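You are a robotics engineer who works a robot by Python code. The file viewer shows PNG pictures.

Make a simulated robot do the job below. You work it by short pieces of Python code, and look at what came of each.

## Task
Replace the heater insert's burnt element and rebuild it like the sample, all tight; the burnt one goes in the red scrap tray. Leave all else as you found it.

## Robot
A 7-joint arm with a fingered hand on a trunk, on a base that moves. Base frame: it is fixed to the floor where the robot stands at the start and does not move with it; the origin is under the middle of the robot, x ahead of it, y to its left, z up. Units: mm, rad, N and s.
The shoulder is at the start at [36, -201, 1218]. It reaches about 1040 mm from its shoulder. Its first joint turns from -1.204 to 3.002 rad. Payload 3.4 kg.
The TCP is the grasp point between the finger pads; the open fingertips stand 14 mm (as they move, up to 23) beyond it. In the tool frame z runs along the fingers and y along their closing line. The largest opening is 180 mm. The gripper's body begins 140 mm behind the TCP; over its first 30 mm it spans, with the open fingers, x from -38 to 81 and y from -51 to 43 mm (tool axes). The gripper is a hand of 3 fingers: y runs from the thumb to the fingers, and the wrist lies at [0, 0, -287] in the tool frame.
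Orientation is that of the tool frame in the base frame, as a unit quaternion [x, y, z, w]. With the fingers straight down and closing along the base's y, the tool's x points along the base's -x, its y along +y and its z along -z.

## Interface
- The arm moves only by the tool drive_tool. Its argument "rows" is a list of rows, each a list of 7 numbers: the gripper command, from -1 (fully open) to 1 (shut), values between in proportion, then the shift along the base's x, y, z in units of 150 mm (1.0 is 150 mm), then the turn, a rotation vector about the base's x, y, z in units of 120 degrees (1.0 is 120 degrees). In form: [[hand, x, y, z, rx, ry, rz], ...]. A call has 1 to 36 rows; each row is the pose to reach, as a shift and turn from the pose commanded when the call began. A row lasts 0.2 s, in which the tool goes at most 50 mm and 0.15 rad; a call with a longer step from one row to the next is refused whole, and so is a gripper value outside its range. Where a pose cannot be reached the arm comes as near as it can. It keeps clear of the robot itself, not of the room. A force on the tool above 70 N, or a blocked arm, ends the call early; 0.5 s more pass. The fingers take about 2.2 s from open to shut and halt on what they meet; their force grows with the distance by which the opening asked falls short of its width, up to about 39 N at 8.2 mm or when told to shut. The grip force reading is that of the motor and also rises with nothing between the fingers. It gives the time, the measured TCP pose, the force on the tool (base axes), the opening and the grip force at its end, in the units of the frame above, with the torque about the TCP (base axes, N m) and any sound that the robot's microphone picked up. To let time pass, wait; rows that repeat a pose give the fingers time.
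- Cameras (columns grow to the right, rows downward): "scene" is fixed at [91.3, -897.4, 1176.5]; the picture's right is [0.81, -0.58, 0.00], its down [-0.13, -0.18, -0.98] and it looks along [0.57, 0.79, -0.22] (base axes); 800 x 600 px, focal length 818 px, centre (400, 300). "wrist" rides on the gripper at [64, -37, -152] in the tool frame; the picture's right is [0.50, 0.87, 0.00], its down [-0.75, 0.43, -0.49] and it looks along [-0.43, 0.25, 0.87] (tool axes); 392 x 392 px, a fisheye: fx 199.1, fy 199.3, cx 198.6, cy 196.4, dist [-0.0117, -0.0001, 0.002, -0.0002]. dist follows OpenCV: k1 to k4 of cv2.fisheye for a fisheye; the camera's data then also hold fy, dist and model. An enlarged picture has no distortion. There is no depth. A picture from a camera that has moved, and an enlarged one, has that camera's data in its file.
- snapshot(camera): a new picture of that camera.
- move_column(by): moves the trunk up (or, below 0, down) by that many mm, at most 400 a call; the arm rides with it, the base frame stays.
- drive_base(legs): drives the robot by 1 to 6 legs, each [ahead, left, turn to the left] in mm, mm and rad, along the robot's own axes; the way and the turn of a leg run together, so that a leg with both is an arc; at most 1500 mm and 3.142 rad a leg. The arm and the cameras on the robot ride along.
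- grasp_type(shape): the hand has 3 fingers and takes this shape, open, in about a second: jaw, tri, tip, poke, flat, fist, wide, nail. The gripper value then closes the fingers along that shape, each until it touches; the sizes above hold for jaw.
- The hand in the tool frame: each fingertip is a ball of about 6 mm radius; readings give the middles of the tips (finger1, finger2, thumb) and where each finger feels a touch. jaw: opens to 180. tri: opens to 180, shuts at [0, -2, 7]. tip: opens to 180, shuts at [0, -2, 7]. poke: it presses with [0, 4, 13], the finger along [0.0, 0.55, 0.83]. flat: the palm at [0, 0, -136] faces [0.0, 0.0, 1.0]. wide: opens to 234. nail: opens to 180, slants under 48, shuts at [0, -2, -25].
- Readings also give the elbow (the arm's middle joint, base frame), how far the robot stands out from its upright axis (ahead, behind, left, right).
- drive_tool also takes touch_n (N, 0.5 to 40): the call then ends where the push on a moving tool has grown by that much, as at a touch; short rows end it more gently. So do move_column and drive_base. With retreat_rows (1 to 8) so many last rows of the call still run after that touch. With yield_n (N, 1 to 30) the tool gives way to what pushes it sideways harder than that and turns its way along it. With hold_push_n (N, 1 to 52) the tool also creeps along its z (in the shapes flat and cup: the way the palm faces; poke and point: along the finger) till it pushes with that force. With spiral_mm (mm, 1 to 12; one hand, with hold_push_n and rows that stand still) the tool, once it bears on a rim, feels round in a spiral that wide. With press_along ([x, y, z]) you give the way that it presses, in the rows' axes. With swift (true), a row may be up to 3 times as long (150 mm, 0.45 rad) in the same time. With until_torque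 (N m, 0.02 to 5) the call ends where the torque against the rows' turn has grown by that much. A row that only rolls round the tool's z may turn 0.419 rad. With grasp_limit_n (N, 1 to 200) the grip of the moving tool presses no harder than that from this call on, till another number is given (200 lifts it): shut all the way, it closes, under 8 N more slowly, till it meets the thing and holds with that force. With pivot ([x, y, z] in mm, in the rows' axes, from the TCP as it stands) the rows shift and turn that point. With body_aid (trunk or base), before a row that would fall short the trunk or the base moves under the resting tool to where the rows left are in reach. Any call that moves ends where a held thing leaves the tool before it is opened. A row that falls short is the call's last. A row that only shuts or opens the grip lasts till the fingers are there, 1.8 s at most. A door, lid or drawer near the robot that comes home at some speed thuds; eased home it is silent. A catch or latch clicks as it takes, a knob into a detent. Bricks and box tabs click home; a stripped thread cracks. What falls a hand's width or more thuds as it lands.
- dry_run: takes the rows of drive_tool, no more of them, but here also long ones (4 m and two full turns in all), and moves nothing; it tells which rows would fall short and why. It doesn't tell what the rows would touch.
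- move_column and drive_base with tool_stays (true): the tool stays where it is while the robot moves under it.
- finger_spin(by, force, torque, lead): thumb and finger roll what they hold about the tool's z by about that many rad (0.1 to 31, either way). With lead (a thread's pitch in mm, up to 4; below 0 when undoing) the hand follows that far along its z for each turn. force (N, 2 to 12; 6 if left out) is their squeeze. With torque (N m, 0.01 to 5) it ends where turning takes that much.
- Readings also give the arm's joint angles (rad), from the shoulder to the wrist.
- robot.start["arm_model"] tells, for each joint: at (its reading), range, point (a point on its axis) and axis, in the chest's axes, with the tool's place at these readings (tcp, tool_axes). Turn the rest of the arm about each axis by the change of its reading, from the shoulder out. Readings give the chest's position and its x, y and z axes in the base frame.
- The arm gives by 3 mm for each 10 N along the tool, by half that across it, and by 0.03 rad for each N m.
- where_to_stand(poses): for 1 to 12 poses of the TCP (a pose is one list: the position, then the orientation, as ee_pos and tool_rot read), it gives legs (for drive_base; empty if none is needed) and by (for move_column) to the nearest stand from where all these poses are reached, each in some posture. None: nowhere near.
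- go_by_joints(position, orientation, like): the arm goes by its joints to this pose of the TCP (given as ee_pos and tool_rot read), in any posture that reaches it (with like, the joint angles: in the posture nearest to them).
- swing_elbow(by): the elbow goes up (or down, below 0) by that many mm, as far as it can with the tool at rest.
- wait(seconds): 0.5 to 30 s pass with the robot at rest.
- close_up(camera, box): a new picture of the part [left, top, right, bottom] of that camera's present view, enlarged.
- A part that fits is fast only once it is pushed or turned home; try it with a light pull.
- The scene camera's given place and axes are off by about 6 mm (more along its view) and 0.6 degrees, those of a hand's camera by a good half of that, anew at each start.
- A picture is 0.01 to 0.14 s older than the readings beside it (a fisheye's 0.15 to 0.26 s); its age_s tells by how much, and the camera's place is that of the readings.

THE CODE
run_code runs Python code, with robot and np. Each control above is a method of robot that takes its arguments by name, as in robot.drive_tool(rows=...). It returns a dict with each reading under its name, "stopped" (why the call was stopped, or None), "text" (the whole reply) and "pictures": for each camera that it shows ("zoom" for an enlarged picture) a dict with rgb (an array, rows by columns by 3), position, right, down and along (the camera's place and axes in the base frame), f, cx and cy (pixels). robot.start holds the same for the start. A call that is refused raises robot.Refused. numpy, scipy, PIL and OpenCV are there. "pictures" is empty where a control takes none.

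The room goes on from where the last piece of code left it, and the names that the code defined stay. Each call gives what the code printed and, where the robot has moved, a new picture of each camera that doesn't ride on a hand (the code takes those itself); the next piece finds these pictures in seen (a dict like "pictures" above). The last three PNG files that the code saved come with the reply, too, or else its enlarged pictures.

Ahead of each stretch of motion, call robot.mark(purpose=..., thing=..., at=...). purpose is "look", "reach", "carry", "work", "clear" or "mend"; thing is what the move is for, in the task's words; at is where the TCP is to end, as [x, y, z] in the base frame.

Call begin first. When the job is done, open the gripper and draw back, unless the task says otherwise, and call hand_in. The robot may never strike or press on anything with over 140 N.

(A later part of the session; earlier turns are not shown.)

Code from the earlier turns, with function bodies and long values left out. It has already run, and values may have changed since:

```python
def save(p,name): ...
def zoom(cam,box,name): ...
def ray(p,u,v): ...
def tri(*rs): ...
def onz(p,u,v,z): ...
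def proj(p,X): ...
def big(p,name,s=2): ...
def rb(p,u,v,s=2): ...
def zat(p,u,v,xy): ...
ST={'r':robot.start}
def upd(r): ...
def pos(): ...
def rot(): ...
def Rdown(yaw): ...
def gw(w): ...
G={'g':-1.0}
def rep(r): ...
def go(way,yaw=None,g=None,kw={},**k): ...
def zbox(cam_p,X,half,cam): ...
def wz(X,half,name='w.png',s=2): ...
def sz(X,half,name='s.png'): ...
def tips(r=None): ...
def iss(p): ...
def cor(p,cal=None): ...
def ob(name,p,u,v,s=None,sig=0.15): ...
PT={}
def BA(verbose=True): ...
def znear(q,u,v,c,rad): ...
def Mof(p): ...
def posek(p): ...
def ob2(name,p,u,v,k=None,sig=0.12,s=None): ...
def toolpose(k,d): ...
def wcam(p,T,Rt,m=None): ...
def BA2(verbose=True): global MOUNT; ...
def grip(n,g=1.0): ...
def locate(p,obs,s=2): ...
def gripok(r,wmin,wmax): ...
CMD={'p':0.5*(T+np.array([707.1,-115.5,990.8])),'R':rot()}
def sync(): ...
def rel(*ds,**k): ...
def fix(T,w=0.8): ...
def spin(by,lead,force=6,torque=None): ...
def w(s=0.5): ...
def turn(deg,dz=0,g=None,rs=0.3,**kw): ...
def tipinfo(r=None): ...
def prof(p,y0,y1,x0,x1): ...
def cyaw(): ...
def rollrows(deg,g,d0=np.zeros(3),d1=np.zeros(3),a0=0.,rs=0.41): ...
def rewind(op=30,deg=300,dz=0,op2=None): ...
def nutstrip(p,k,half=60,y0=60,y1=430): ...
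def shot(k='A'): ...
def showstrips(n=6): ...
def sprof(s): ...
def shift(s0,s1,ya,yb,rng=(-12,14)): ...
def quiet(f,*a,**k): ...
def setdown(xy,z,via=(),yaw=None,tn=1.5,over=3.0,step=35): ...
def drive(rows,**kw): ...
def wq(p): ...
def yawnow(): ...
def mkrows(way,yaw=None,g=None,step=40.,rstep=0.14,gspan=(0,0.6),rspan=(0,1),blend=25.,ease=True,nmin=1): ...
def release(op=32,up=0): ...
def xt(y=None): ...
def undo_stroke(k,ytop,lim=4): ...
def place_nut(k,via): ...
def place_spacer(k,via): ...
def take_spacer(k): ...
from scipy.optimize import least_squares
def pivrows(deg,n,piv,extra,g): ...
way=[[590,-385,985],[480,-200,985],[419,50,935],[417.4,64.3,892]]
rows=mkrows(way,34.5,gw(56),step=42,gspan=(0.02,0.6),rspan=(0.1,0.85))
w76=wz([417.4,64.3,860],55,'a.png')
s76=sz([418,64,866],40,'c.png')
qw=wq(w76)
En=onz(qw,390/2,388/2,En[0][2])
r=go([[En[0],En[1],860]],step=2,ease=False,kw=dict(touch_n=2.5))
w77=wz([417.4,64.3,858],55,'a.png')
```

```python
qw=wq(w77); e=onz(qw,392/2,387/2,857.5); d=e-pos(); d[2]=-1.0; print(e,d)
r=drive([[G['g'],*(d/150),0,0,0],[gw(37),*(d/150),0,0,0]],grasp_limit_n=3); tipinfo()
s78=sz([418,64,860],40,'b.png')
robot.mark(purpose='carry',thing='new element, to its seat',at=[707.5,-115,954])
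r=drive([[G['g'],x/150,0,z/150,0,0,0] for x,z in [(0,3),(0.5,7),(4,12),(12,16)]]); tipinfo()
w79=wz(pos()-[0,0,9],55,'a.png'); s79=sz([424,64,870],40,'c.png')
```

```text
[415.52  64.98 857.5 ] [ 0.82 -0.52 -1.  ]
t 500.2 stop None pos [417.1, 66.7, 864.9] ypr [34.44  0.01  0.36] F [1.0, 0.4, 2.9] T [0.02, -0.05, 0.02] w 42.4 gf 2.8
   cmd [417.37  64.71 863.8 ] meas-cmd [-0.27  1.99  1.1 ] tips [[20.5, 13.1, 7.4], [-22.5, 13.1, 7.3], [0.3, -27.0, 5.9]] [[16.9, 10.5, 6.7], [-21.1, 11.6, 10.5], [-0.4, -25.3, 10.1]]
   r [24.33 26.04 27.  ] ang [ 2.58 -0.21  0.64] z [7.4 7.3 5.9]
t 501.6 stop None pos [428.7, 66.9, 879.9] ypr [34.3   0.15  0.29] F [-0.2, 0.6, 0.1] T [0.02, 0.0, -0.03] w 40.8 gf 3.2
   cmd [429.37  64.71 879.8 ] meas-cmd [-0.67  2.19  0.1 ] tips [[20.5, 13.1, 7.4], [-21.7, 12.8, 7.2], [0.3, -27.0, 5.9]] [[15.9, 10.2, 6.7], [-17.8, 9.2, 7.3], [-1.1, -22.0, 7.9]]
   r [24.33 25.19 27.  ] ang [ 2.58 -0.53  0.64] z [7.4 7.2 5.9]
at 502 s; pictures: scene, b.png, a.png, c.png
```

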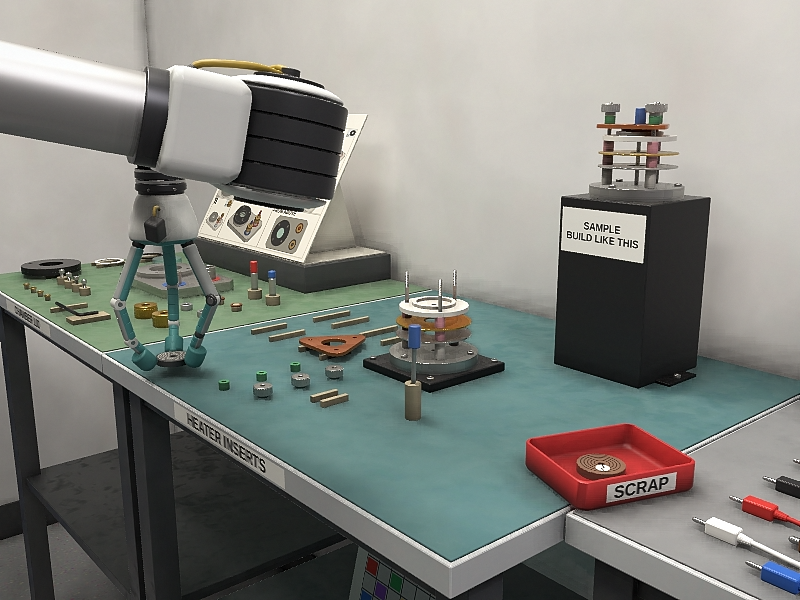

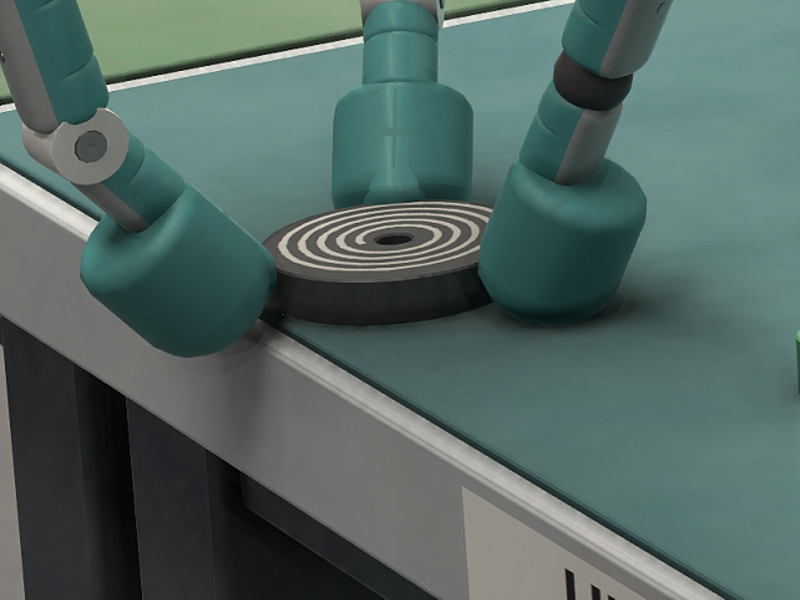

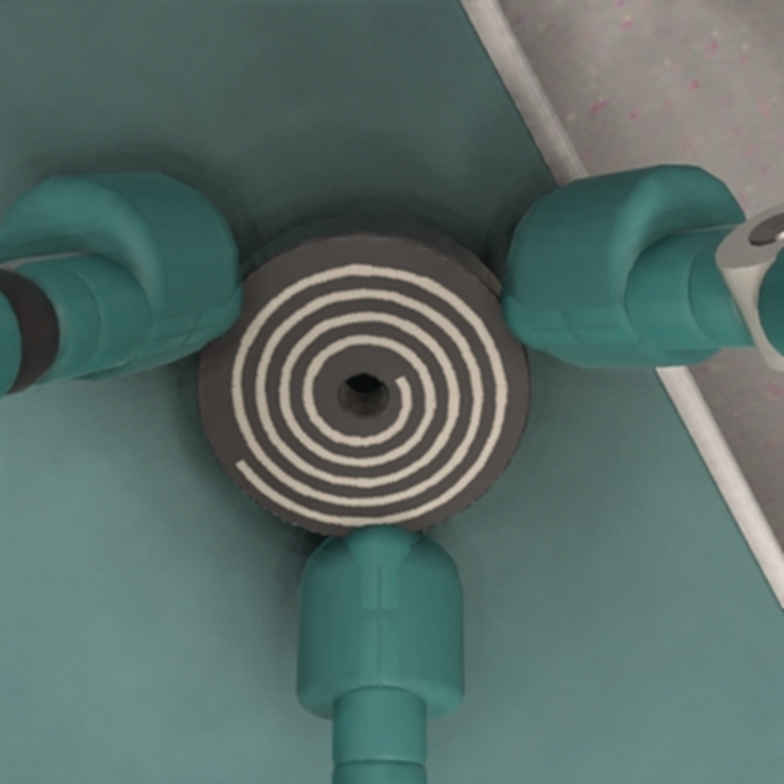

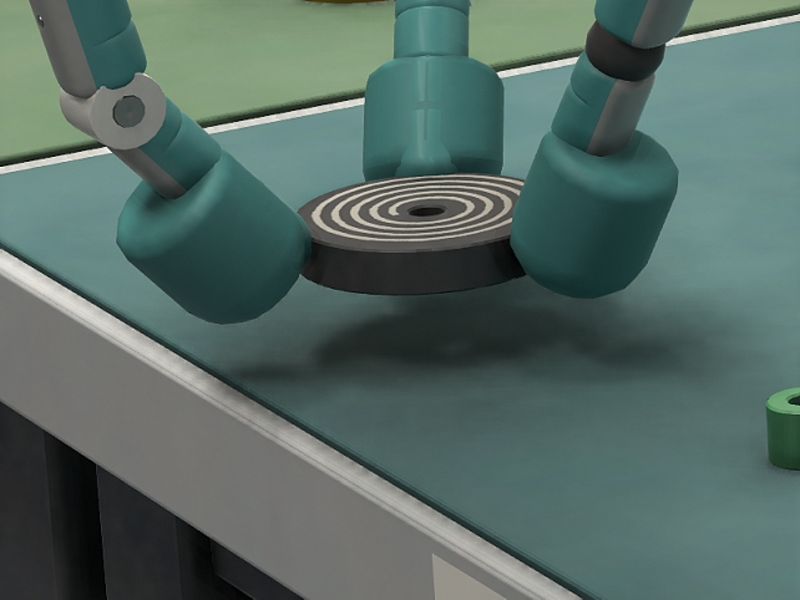

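```python
H=tri(ray(cor(s79),425,211),ray(wq(w79),363/2,395/2)); print(H, rot().inv().apply(H[0]-pos()))
a=sz([428,66,872],22,'a.png')
r=w(1.0)
b=sz([428,66,872],22,'b.png')
import cv2
def gray(p): return cv2.cvtColor(np.ascontiguousarray(p['rgb']),cv2.COLOR_RGB2GRAY).astype(np.float32)
ga,gb=gray(a),gray(b)
print(ga.shape)
```

```text
(array([431.64,  67.4 , 871.34]), [0.6, 0.6]) [-2.73 -1.28  8.55]
t 502.6 stop None pos [428.9, 66.7, 880.0] ypr [34.3   0.15  0.29] F [0.1, 0.6, 0.0] T [-0.03, 0.04, -0.04] w 40.8 gf 3.1
    [[20.5, 13.1, 7.4], [-21.7, 12.8, 7.2], [0.3, -27.0, 5.9]] [[16.8, 10.0, 7.1], [-18.6, 9.9, 7.5], [-0.8, -21.6, 6.2]] [-0.27, -0.16, -0.2]
(600, 800)
at 503 s; pictures: scene, a.png, b.png
```

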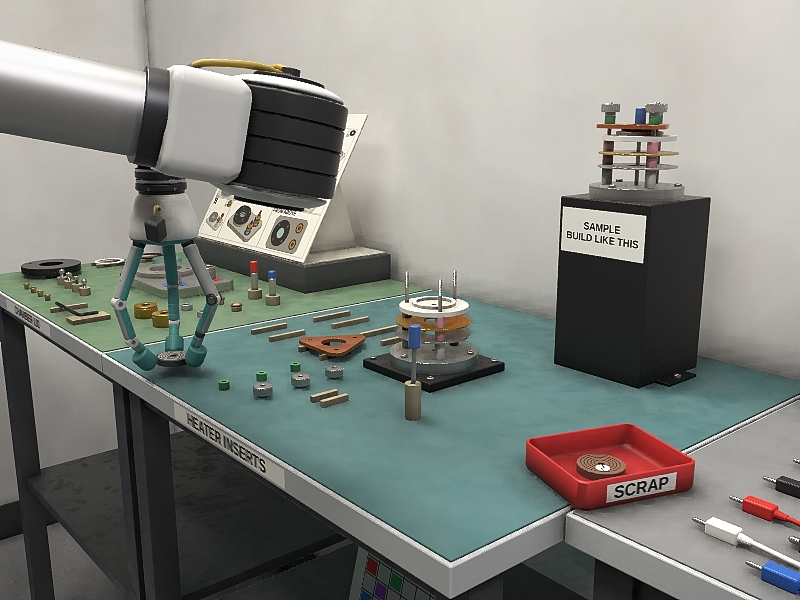

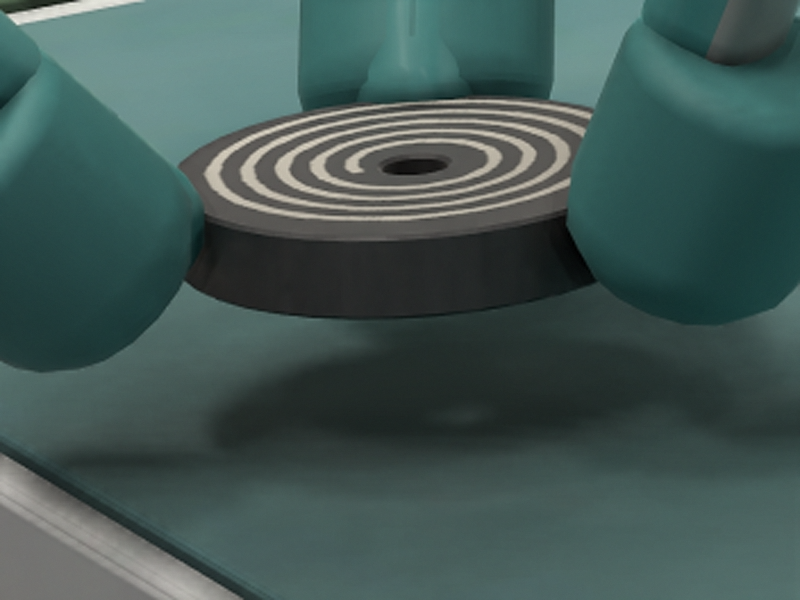

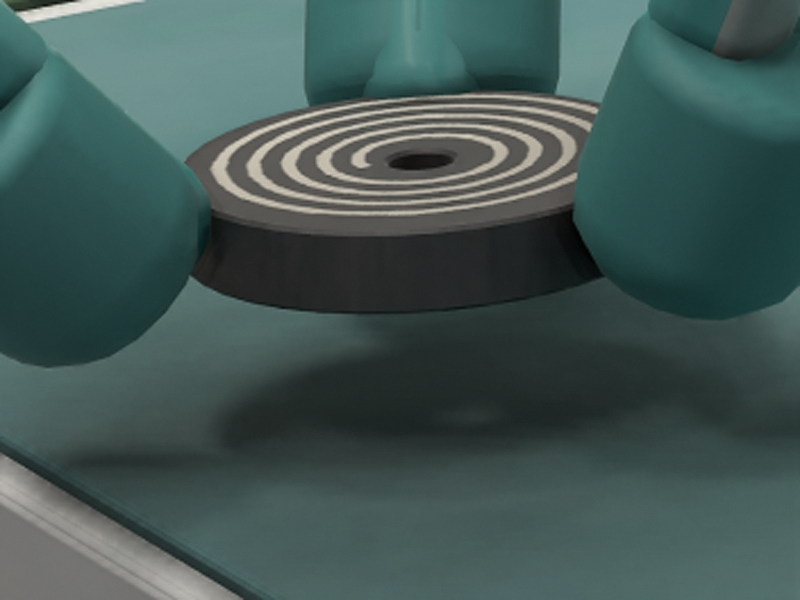

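```python
off=rot().apply([-1.2,-1.4,0]); print(off)
S=np.array([707.3,-114.7,0])-off
r=go([[470,40,930],[600,-45,1005],[S[0],S[1],1012],[S[0],S[1],963]],34.5,step=32,blend=22); tipinfo()
w80=wz([707.5,-115,950],60,'a.png'); s80=sz([707,-115,945],33,'c.png')
print([np.round(proj(wq(w80),PT[k])*2,1) for k in 'ABC'])
```

```text
[ 1.78 -0.48 -0.01]
t 506.4 stop None pos [705.4, -114.4, 961.0] ypr [34.44  0.25 -0.04] F [-0.6, 0.3, -0.1] T [-0.01, -0.01, -0.02] w 40.5 gf 3.0
   cmd [ 705.52 -114.22  963.  ] meas-cmd [-0.12 -0.18 -2.  ] tips [[21.4, 12.2, 6.7], [-23.0, 13.1, 7.1], [-0.1, -25.9, 6.3]] [[16.8, 10.0, 7.4], [-19.3, 9.4, 6.7], [-0.9, -22.2, 7.2]]
   r [24.63 26.47 25.9 ] ang [-0.31  0.34 -0.22] z [6.7 7.1 6.3]
[array([610.5, 593.8]), array([375.3, 200. ]), array([155.5, 594.6])]
at 506 s; pictures: scene, a.png, c.png
```

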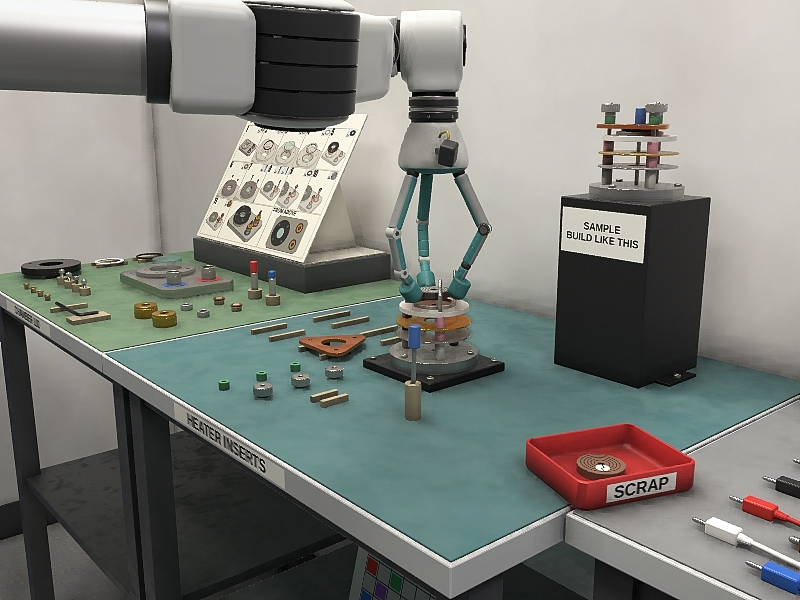

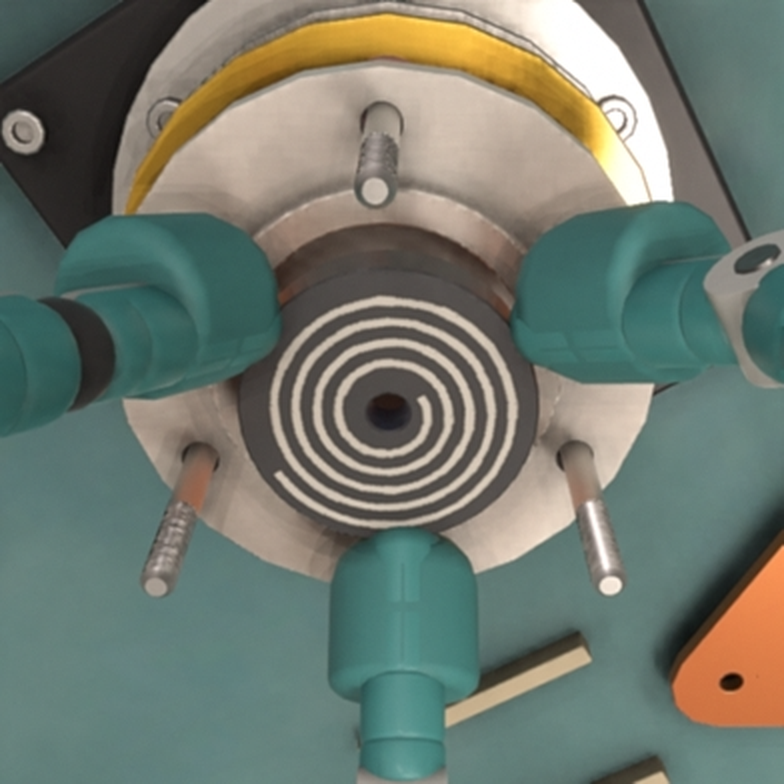

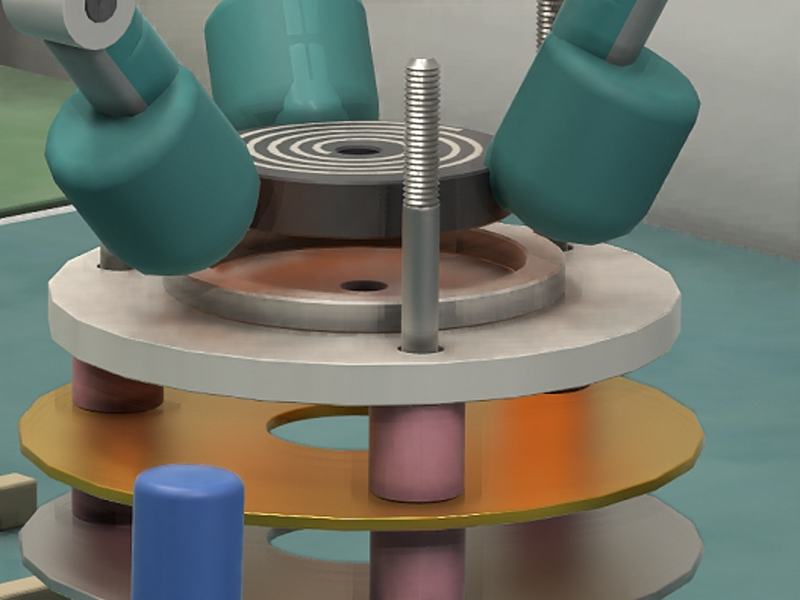

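```python
T,qw=locate(w80,{'A':(610,585),'B':(375,190),'C':(156,586)})
qs=cor(s80)
H=tri(ray(qs,358,151),ray(qw,388/2,411/2)); print('el',H, 'tool',rot().inv().apply(H[0]-T))
print('seat from scene',onz(qs,364,286,936.3))
pts=np.array([onz(qw,u/2,v/2,940.2) for u,v in [(388,188),(300,207),(480,208),(213,398),(228,440),(562,395),(545,440)]])
o=least_squares(lambda c:np.hypot(pts[:,0]-c[0],pts[:,1]-c[1])-c[2],[707,-115,27.5]); print('ring',o.x,o.fun.round(1))
pts=np.array([onz(qw,u/2,v/2,936.3) for u,v in [(388,65),(250,108),(520,105),(123,400),(653,398),(200,518),(560,532)]])
o2=least_squares(lambda c:np.hypot(pts[:,0]-c[0],pts[:,1]-c[1])-c[2],[707,-115,43]); print('plate',o2.x,o2.fun.round(1))
print('stud holes',[onz(qw,u/2,v/2,936.3) for u,v in [(574,458),(382,120),(200,458)]])
```

```text
true tcp [ 705.78 -113.56  961.75] d [ 0.38  0.84  0.75 -0.    0.   -0.01] cost 0.9
el (array([ 707.68, -113.65,  955.1 ]), [0.07, 0.07]) tool [-1.54 -1.14  6.64]
seat from scene [ 707.53 -115.62  936.3 ]
ring [ 707.87 -114.29   28.21] [-0.2 -0.1  0.5 -0.2  0.3 -0.2  0. ]
plate [ 707.8  -114.39   43.42] [ 0.7 -0.6 -0.1  0.  -0.   0.1 -0.1]
stud holes [array([687.7 , -85.11, 936.3 ]), array([ 692.27, -147.55,  936.3 ]), array([ 743.71, -111.95,  936.3 ])]
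at 506 s; pictures: none, as the robot has not moved
```

```python
r=drive([[G['g'],0.1/150,-0.4/150,-2.5/150,0,0,0],[G['g'],0.1/150,-0.6/150,-5.3/150,0,0,0]]); tipinfo()
w81=wz([707.5,-115,950],60,'a.png'); s81=sz([707,-115,945],33,'c.png')
print([np.round(proj(wq(w81),PT[k])*2,1) for k in 'ABC'])
```

```text
t 507.2 stop None pos [705.9, -115.0, 956.5] ypr [34.44  0.25 -0.04] F [0.2, 0.1, -0.2] T [-0.01, -0.01, 0.02] w 41.1 gf 2.9
   cmd [ 705.62 -114.82  957.7 ] meas-cmd [ 0.28 -0.18 -1.2 ] tips [[20.7, 14.3, 6.9], [-23.0, 13.1, 7.1], [-0.1, -25.9, 6.3]] [[16.8, 10.0, 6.8], [-19.4, 10.2, 6.7], [-1.3, -21.2, 7.6]]
   r [25.16 26.47 25.9 ] ang [ 4.64  0.34 -0.22] z [6.9 7.1 6.3]
[array([621.2, 602. ]), array([380.4, 199.4]), array([153.6, 602.8])]
at 507 s; pictures: scene, a.png, c.png
```

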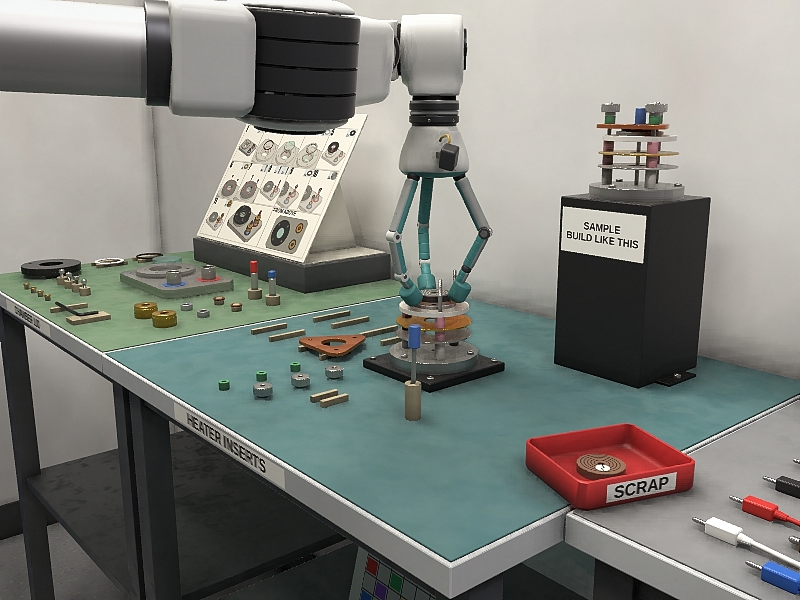

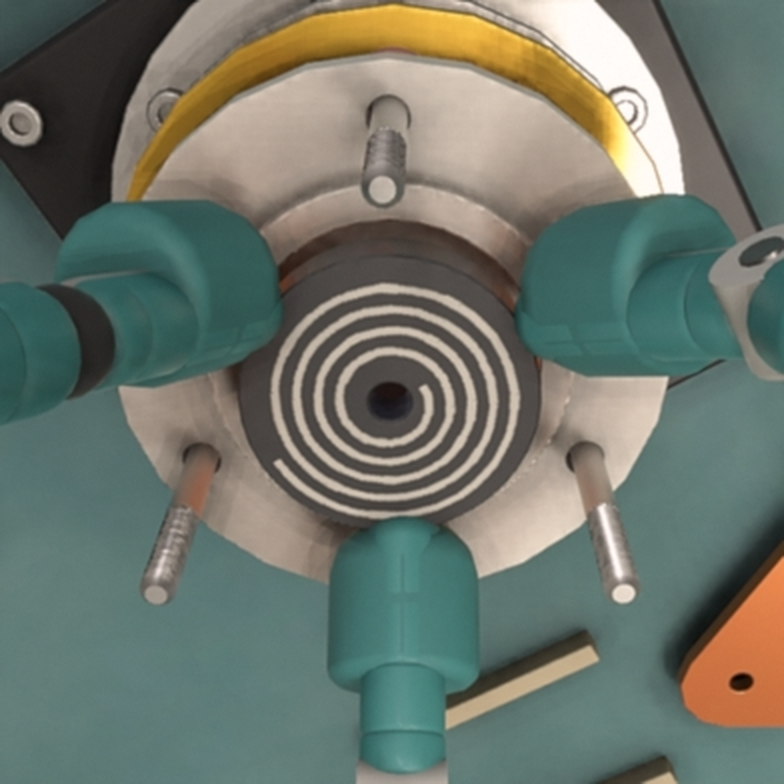

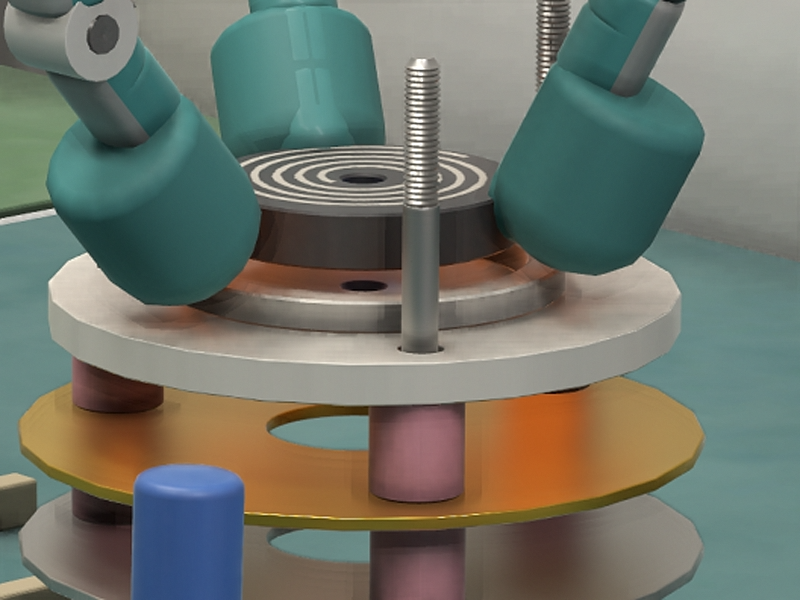

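```python
T,qw=locate(w81,{'A':(623,593),'B':(383,189),'C':(156,594)})
H=tri(ray(cor(s81),363,180),ray(qw,390/2,401/2)); print('el',H)
d=np.array([707.85,-114.7,0])-H[0]; print(d)
d=np.clip(d[:2],-0.6,0.6)*0.7
r=drive([[G['g'],d[0]/150,d[1]/150,-z/150,0,0,0] for z in (1.2,2.4,3.6,4.8,6,7.2,8.4)],touch_n=3); tipinfo()
w82=wz([707.5,-115,950],60,'a.png'); s82=sz([707,-115,945],33,'c.png')
```

```text
true tcp [ 706.57 -114.25  957.16] d [ 0.67  0.75  0.66 -0.    0.01 -0.  ] cost 0.9
el (array([ 708.33, -113.95,  950.96]), [0.1, 0.1])
[  -0.48   -0.75 -950.96]
t 508.8 stop stopped in row 5: the force on the tool changed by as much as was asked; the commanded pose now lies on the row's line, as far along as the tool got pos [705.0, -114.2, 953.4] ypr [34.44  0.25 -0.04] F [1.5, 1.2, 0.5] T [-0.01, 0.02, 0.0] w 36.4 gf 3.2
   cmd [ 705.45 -115.03  953.42] meas-cmd [-0.45  0.83 -0.02] tips [[17.7, 10.7, 6.5], [-19.0, 11.2, 5.0], [0.4, -21.4, 5.9]] [[16.9, 10.5, 10.9], [-19.8, 8.3, 11.4], None]
   r [20.68 22.06 21.4 ] ang [ 1.15 -0.52  1.07] z [6.5 5.  5.9]
at 509 s; pictures: scene, a.png, c.png
```

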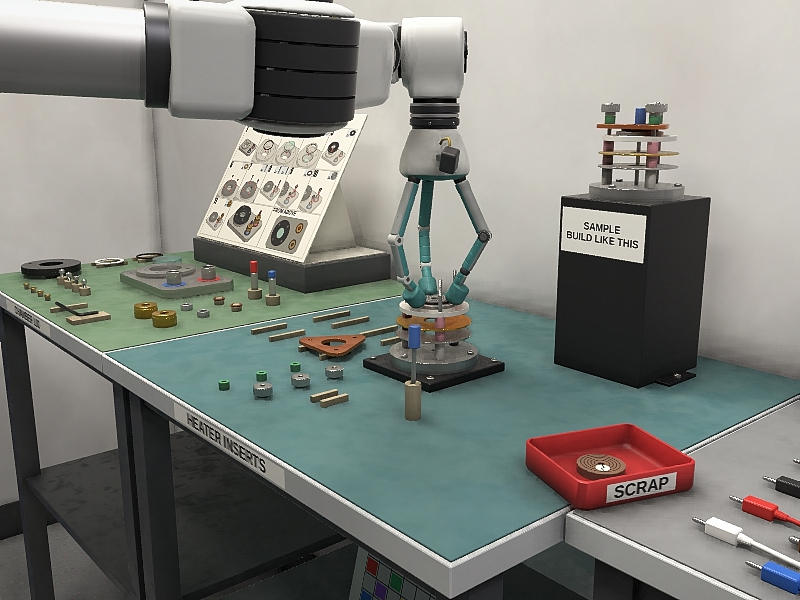

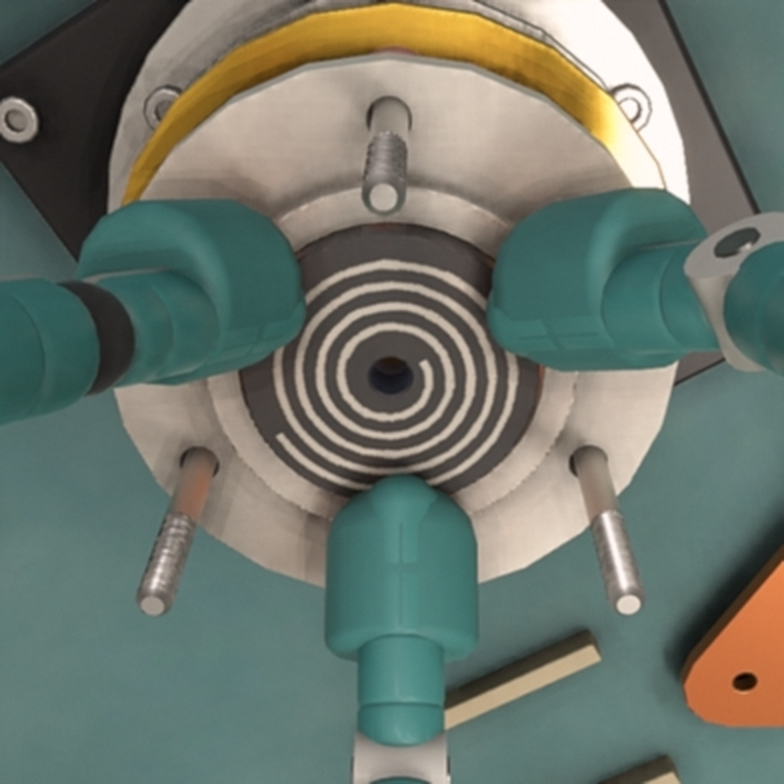

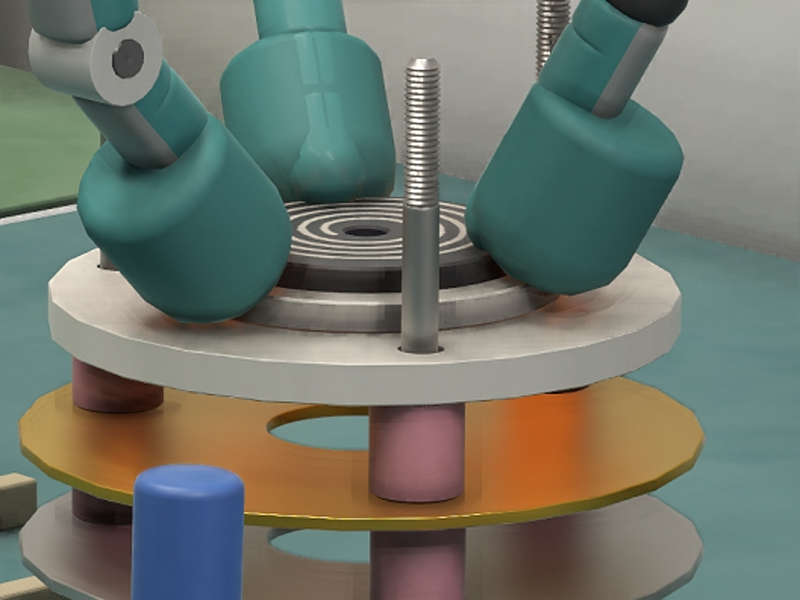

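```python
robot.mark(purpose='clear',thing='new element',at=[705.5,-115,1005])
r=drive([[gw(44),0,0,1.5/150,0,0,0],[gw(44),0,0,6/150,0,0,0]])
w83=wz([707.5,-115,945],60,'b.png'); s83=sz([707,-115,945],33,'c.png'); q83=wq(w83); P83=(pos().copy(),rot())
print([np.round(proj(wq(w83),PT[k])*2,1) for k in 'ABC'])
robot.mark(purpose='reach',thing='blue pin',at=[587.8,-236,950])
r=go([[705.5,-115,1008],[650,-172,1010],[587.8,-236,1000],[587.8,-236,974]],34.5,gw(24),gspan=(0.3,0.8),step=35,blend=18); tipinfo()
w84=wz([587.5,-236,945],45,'a.png'); s84=sz([587,-235,935],50,None); save(s84,'c.png'); save(s83,'b.png')
```

```text
t 509.9 stop None pos [704.6, -114.7, 960.5] ypr [34.44  0.11  0.03] F [0.3, 0.4, -0.4] T [0.02, 0.02, 0.0] w 43.6 gf 0.1
   cmd [ 705.45 -115.03  959.42] meas-cmd [-0.85  0.33  1.08] tips [[23.1, 13.6, 6.3], [-24.2, 14.0, 7.7], [0.5, -27.9, 7.1]] None
[array([599.4, 606.6]), array([363.5, 214.4]), array([144.8, 607.3])]
t 512.2 stop None pos [588.0, -236.9, 975.2] ypr [34.44  0.03 -0.11] F [0.1, -0.7, -0.8] T [-0.01, 0.01, 0.01] w 22.7 gf 0.1
   cmd [ 587.8 -236.   974. ] meas-cmd [ 0.2 -0.9  1.2] tips [[15.9, 8.2, 7.1], [-15.6, 8.3, 7.0], [-0.2, -18.1, 7.0]] None
   r [17.89 17.67 18.1 ] ang [-2.72  1.98 -0.63] z [7.1 7.  7. ]
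at 512 s; pictures: scene, a.png, c.png, b.png
```

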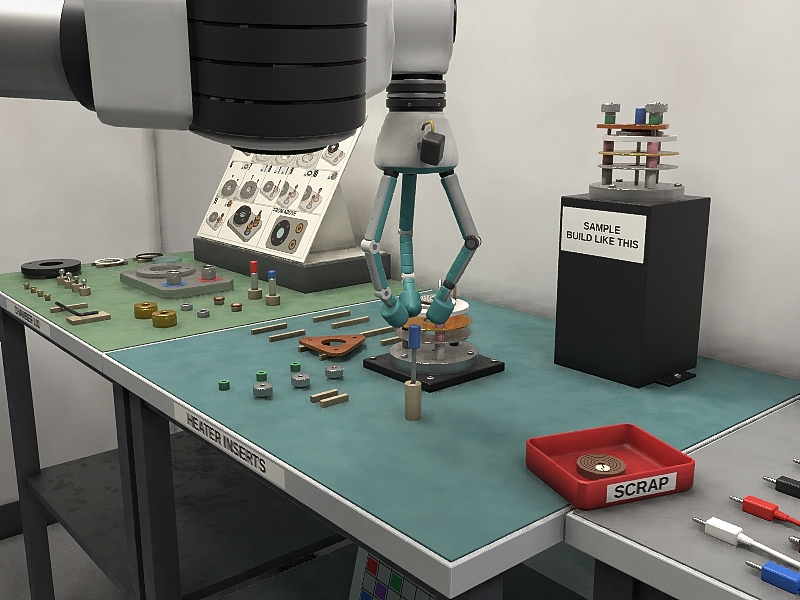

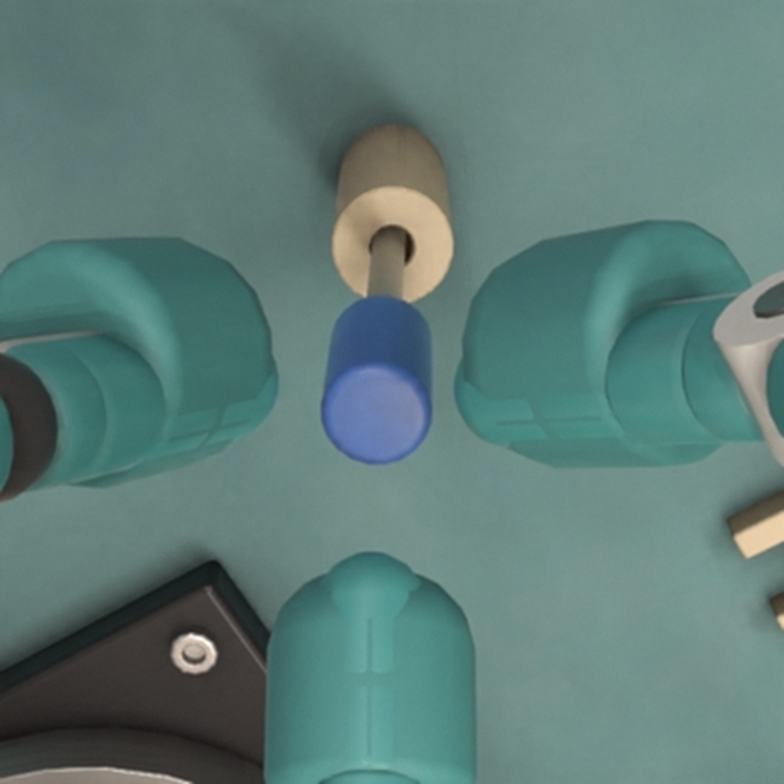

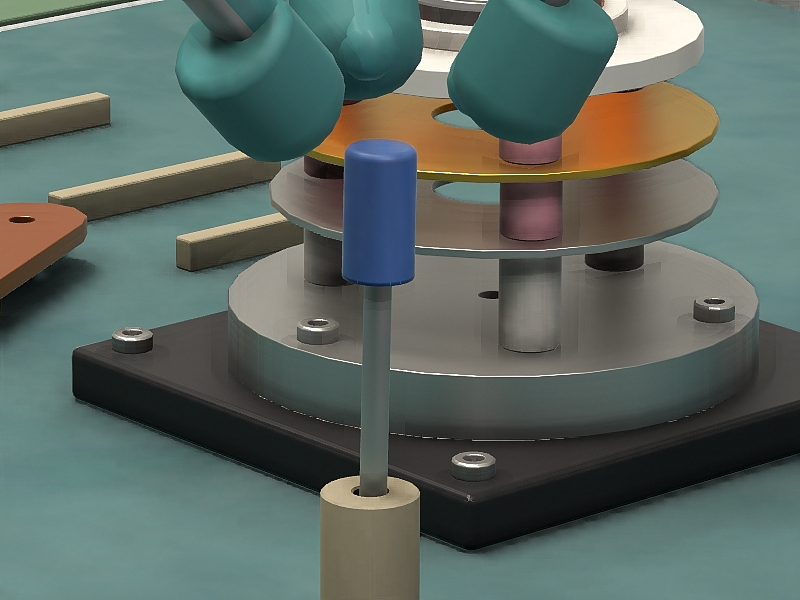

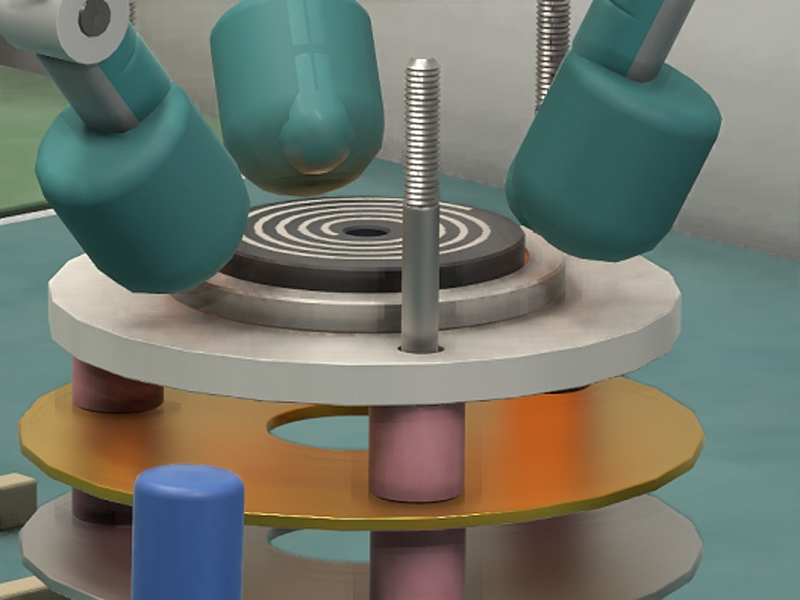

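```python
qw=wq(w84); qs=cor(s84)
Ptop=tri(ray(qs,381,150),ray(qw,377/2,412/2)); Hh=tri(ray(qs,370,491),ray(qw,392/2,243/2)); print(Ptop,Hh)
pt=onz(qw,377/2,412/2,Ptop[0][2]); hh=onz(qw,392/2,243/2,890.2); print(pt,hh)
CMD['p']=0.5*(CMD['p']+pos())
tgt=0.6*hh+0.4*pt; tgt[2]=Ptop[0][2]-12+6.5; print(tgt)
r=go([[tgt[0],tgt[1],962],tgt],step=11,blend=3,kw=dict(touch_n=3)); tipinfo()
w85=wz([587.5,-236,945],45,'a.png'); s85=sz([587,-235,935],50,'c.png')
```

```text
(array([ 587.4 , -236.54,  953.86]), [0.52, 0.52]) (array([ 585.63, -236.26,  890.68]), [0.45, 0.45])
[ 586.99 -236.21  953.86] [ 585.34 -235.85  890.2 ]
[ 586.   -236.    948.36]
t 513.7 stop None pos [586.5, -236.1, 949.5] ypr [34.44  0.22  0.07] F [0.2, 0.6, -0.6] T [-0.02, -0.03, 0.0] w 22.4 gf 0.1
   cmd [ 586.   -236.    948.36] meas-cmd [ 0.5  -0.1   1.14] tips [[15.9, 8.2, 7.1], [-15.6, 8.3, 7.0], [-0.2, -18.1, 7.0]] None
   r [17.89 17.67 18.1 ] ang [-2.72  1.98 -0.63] z [7.1 7.  7. ]
at 514 s; pictures: scene, a.png, c.png
```

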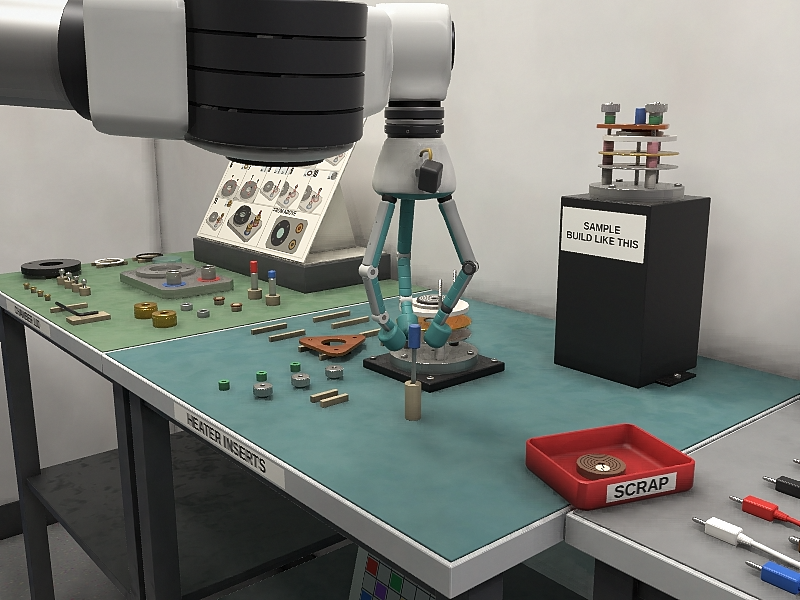

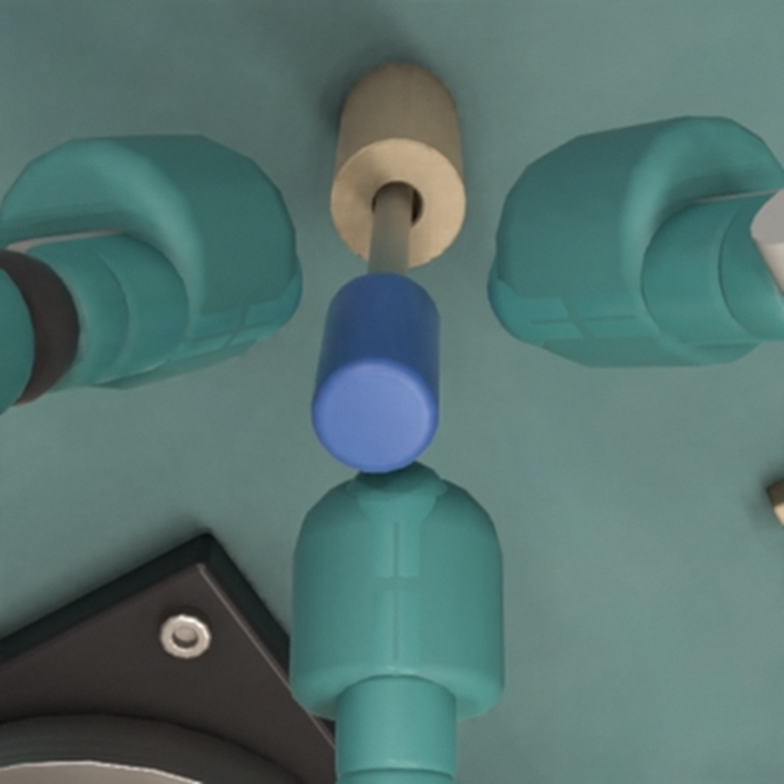

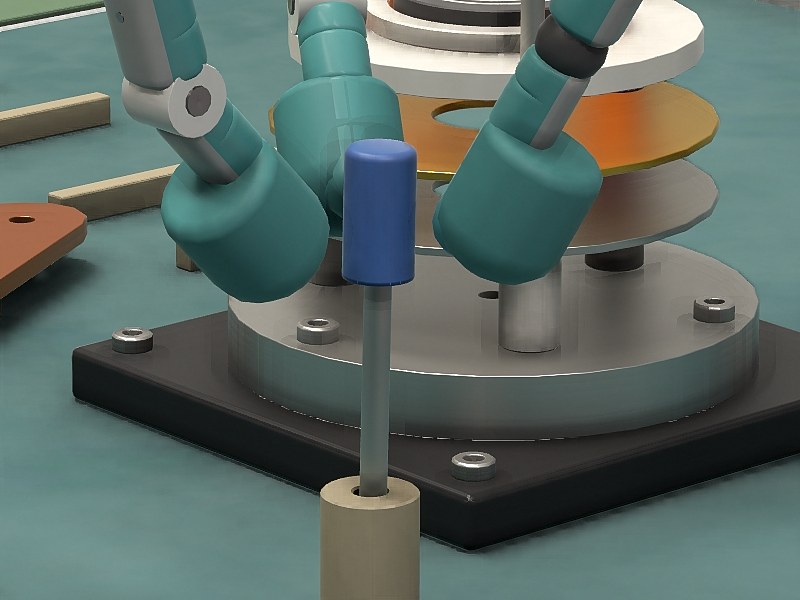

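```python
r=drive([[gw(4),0,0,0,0,0,0]],grasp_limit_n=7)
rad,ang,zz=tipinfo()
if abs(ang).max()<12 and rad.mean()>8.5:
    robot.mark(purpose='carry',thing='blue pin, back into the insert',at=[707.5,-115,963])
    r=drive([[G['g'],0,0,z/150,0,0,0] for z in (1,4,9,16,24,33,43,53)],grasp_limit_n=12)
    tipinfo()
w86=wz([587,-235,930],50,'a.png'); s86=sz([587,-235,950],75,'c.png')
```

```text
t 514.9 stop None pos [586.5, -236.1, 949.3] ypr [34.44  0.22  0.07] F [0.0, 0.5, 0.7] T [-0.01, 0.01, -0.03] w 10.2 gf 5.2
   cmd [ 586.   -236.    948.36] meas-cmd [ 0.5  -0.1   0.94] tips [[9.4, 5.7, 6.8], [-8.9, 5.8, 6.7], [0.3, -9.8, 7.0]] [[4.9, 3.6, 7.0], [-6.2, 3.5, 7.2], [0.3, -6.4, 6.9]]
   r [10.99 10.62  9.8 ] ang [ 1.23 -3.09  1.75] z [6.8 6.7 7. ]
t 517.1 stop None pos [586.3, -236.9, 1002.7] ypr [34.44  0.22  0.07] F [-0.5, 0.1, -0.3] T [-0.01, -0.02, 0.0] w 10.2 gf 8.6
   cmd [ 586.   -236.   1001.36] meas-cmd [ 0.3  -0.9   1.34] tips [[9.4, 5.7, 6.8], [-9.7, 5.6, 7.5], [0.3, -9.8, 7.0]] [[5.0, 3.1, 7.0], [-6.1, 3.8, 6.1], [0.2, -6.0, 7.6]]
   r [10.99 11.2   9.8 ] ang [1.23 0.   1.75] z [6.8 7.5 7. ]
at 517 s; pictures: scene, a.png, c.png
```

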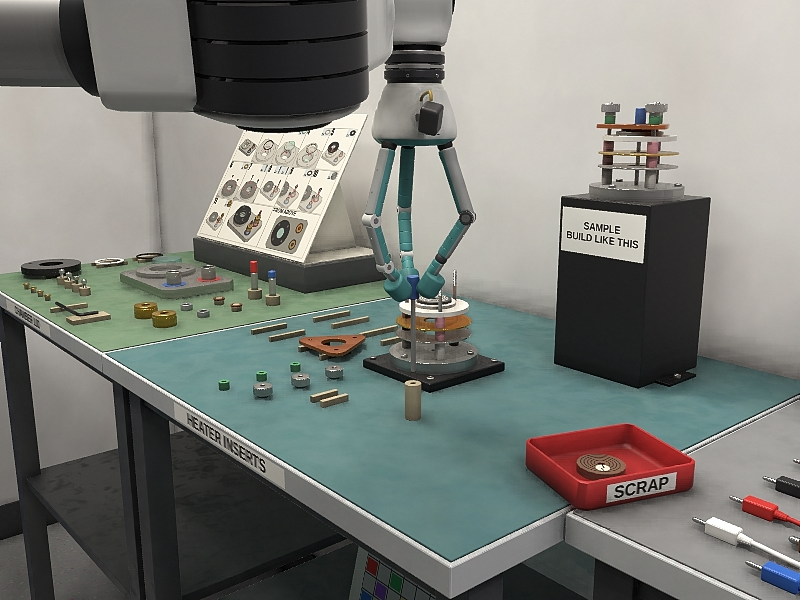

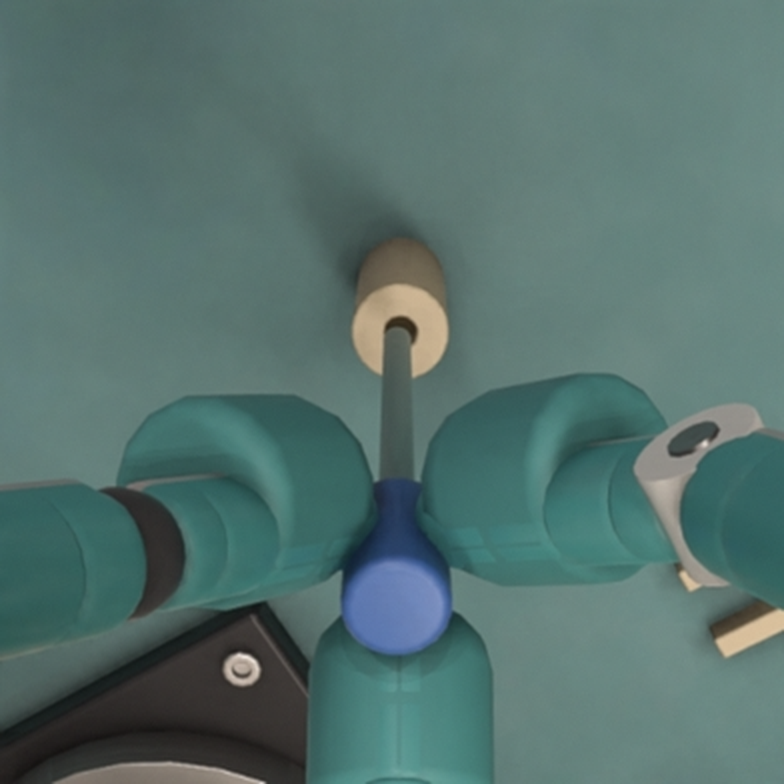

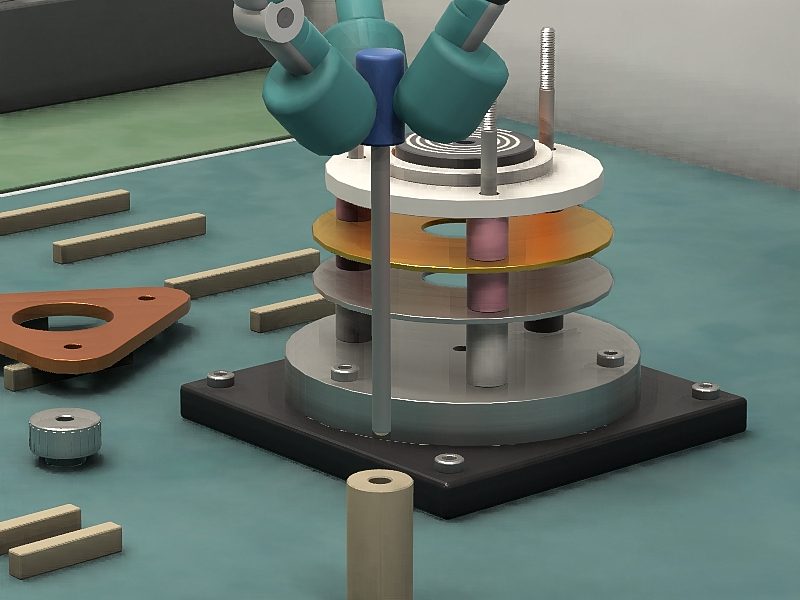

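```python
qw=wq(w86); qs=cor(s86)
a=tri(ray(qs,380,54),ray(qw,396/2,605/2)); b=tri(ray(qs,382,433),ray(qw,397/2,341/2)); print(a,b,b[0]-a[0], b[0]-pos())
tipoff=b[0]-pos()
# element hole from the pictures taken on the way out
print('el hole', onz(q83,*(proj(q83,np.array([707.7,-115,944.1]))),944.1), proj(q83,np.array([707.7,-115,944.1]))*2)
big(w83,'b.png',2)
S=np.array([708.0,-114.8])-0.5*tipoff[:2]
r=go([[588,-234,1060],[625,-197,1095],[S[0],S[1],1095],[S[0],S[1],951-tipoff[2]]],step=32,blend=20); tipinfo()
w87=wz([707.5,-115,965],58,'a.png'); s87=sz([707,-115,950],33,'c.png')
print([np.round(proj(wq(w87),PT[k])*2,1) for k in 'ABC'])
```

```text
(array([ 586.3 , -235.41, 1006.92]), [0.08, 0.08]) (array([ 586.37, -237.  ,  903.9 ]), [0.09, 0.09]) [   0.07   -1.58 -103.02] [  0.07  -0.1  -98.8 ]
el hole [ 707.7 -115.   944.1] [374.68 393.18]
t 519.9 stop None pos [708.8, -113.4, 1051.6] ypr [34.44  0.22  0.07] F [0.2, 0.3, -1.0] T [0.02, -0.01, 0.03] w 10.2 gf 8.8
   cmd [ 707.96 -114.75 1049.8 ] meas-cmd [0.84 1.35 1.8 ] tips [[9.4, 5.7, 6.8], [-9.7, 5.6, 7.5], [0.3, -9.8, 7.0]] [[5.0, 2.5, 7.7], [-6.4, 3.8, 7.1], [0.0, -5.9, 7.0]]
   r [10.99 11.2   9.8 ] ang [1.23 0.   1.75] z [6.8 7.5 7. ]
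[array([538.8, 510.1]), array([383.8, 229.8]), array([232.8, 510.9])]
at 520 s; pictures: scene, b.png, a.png, c.png
```

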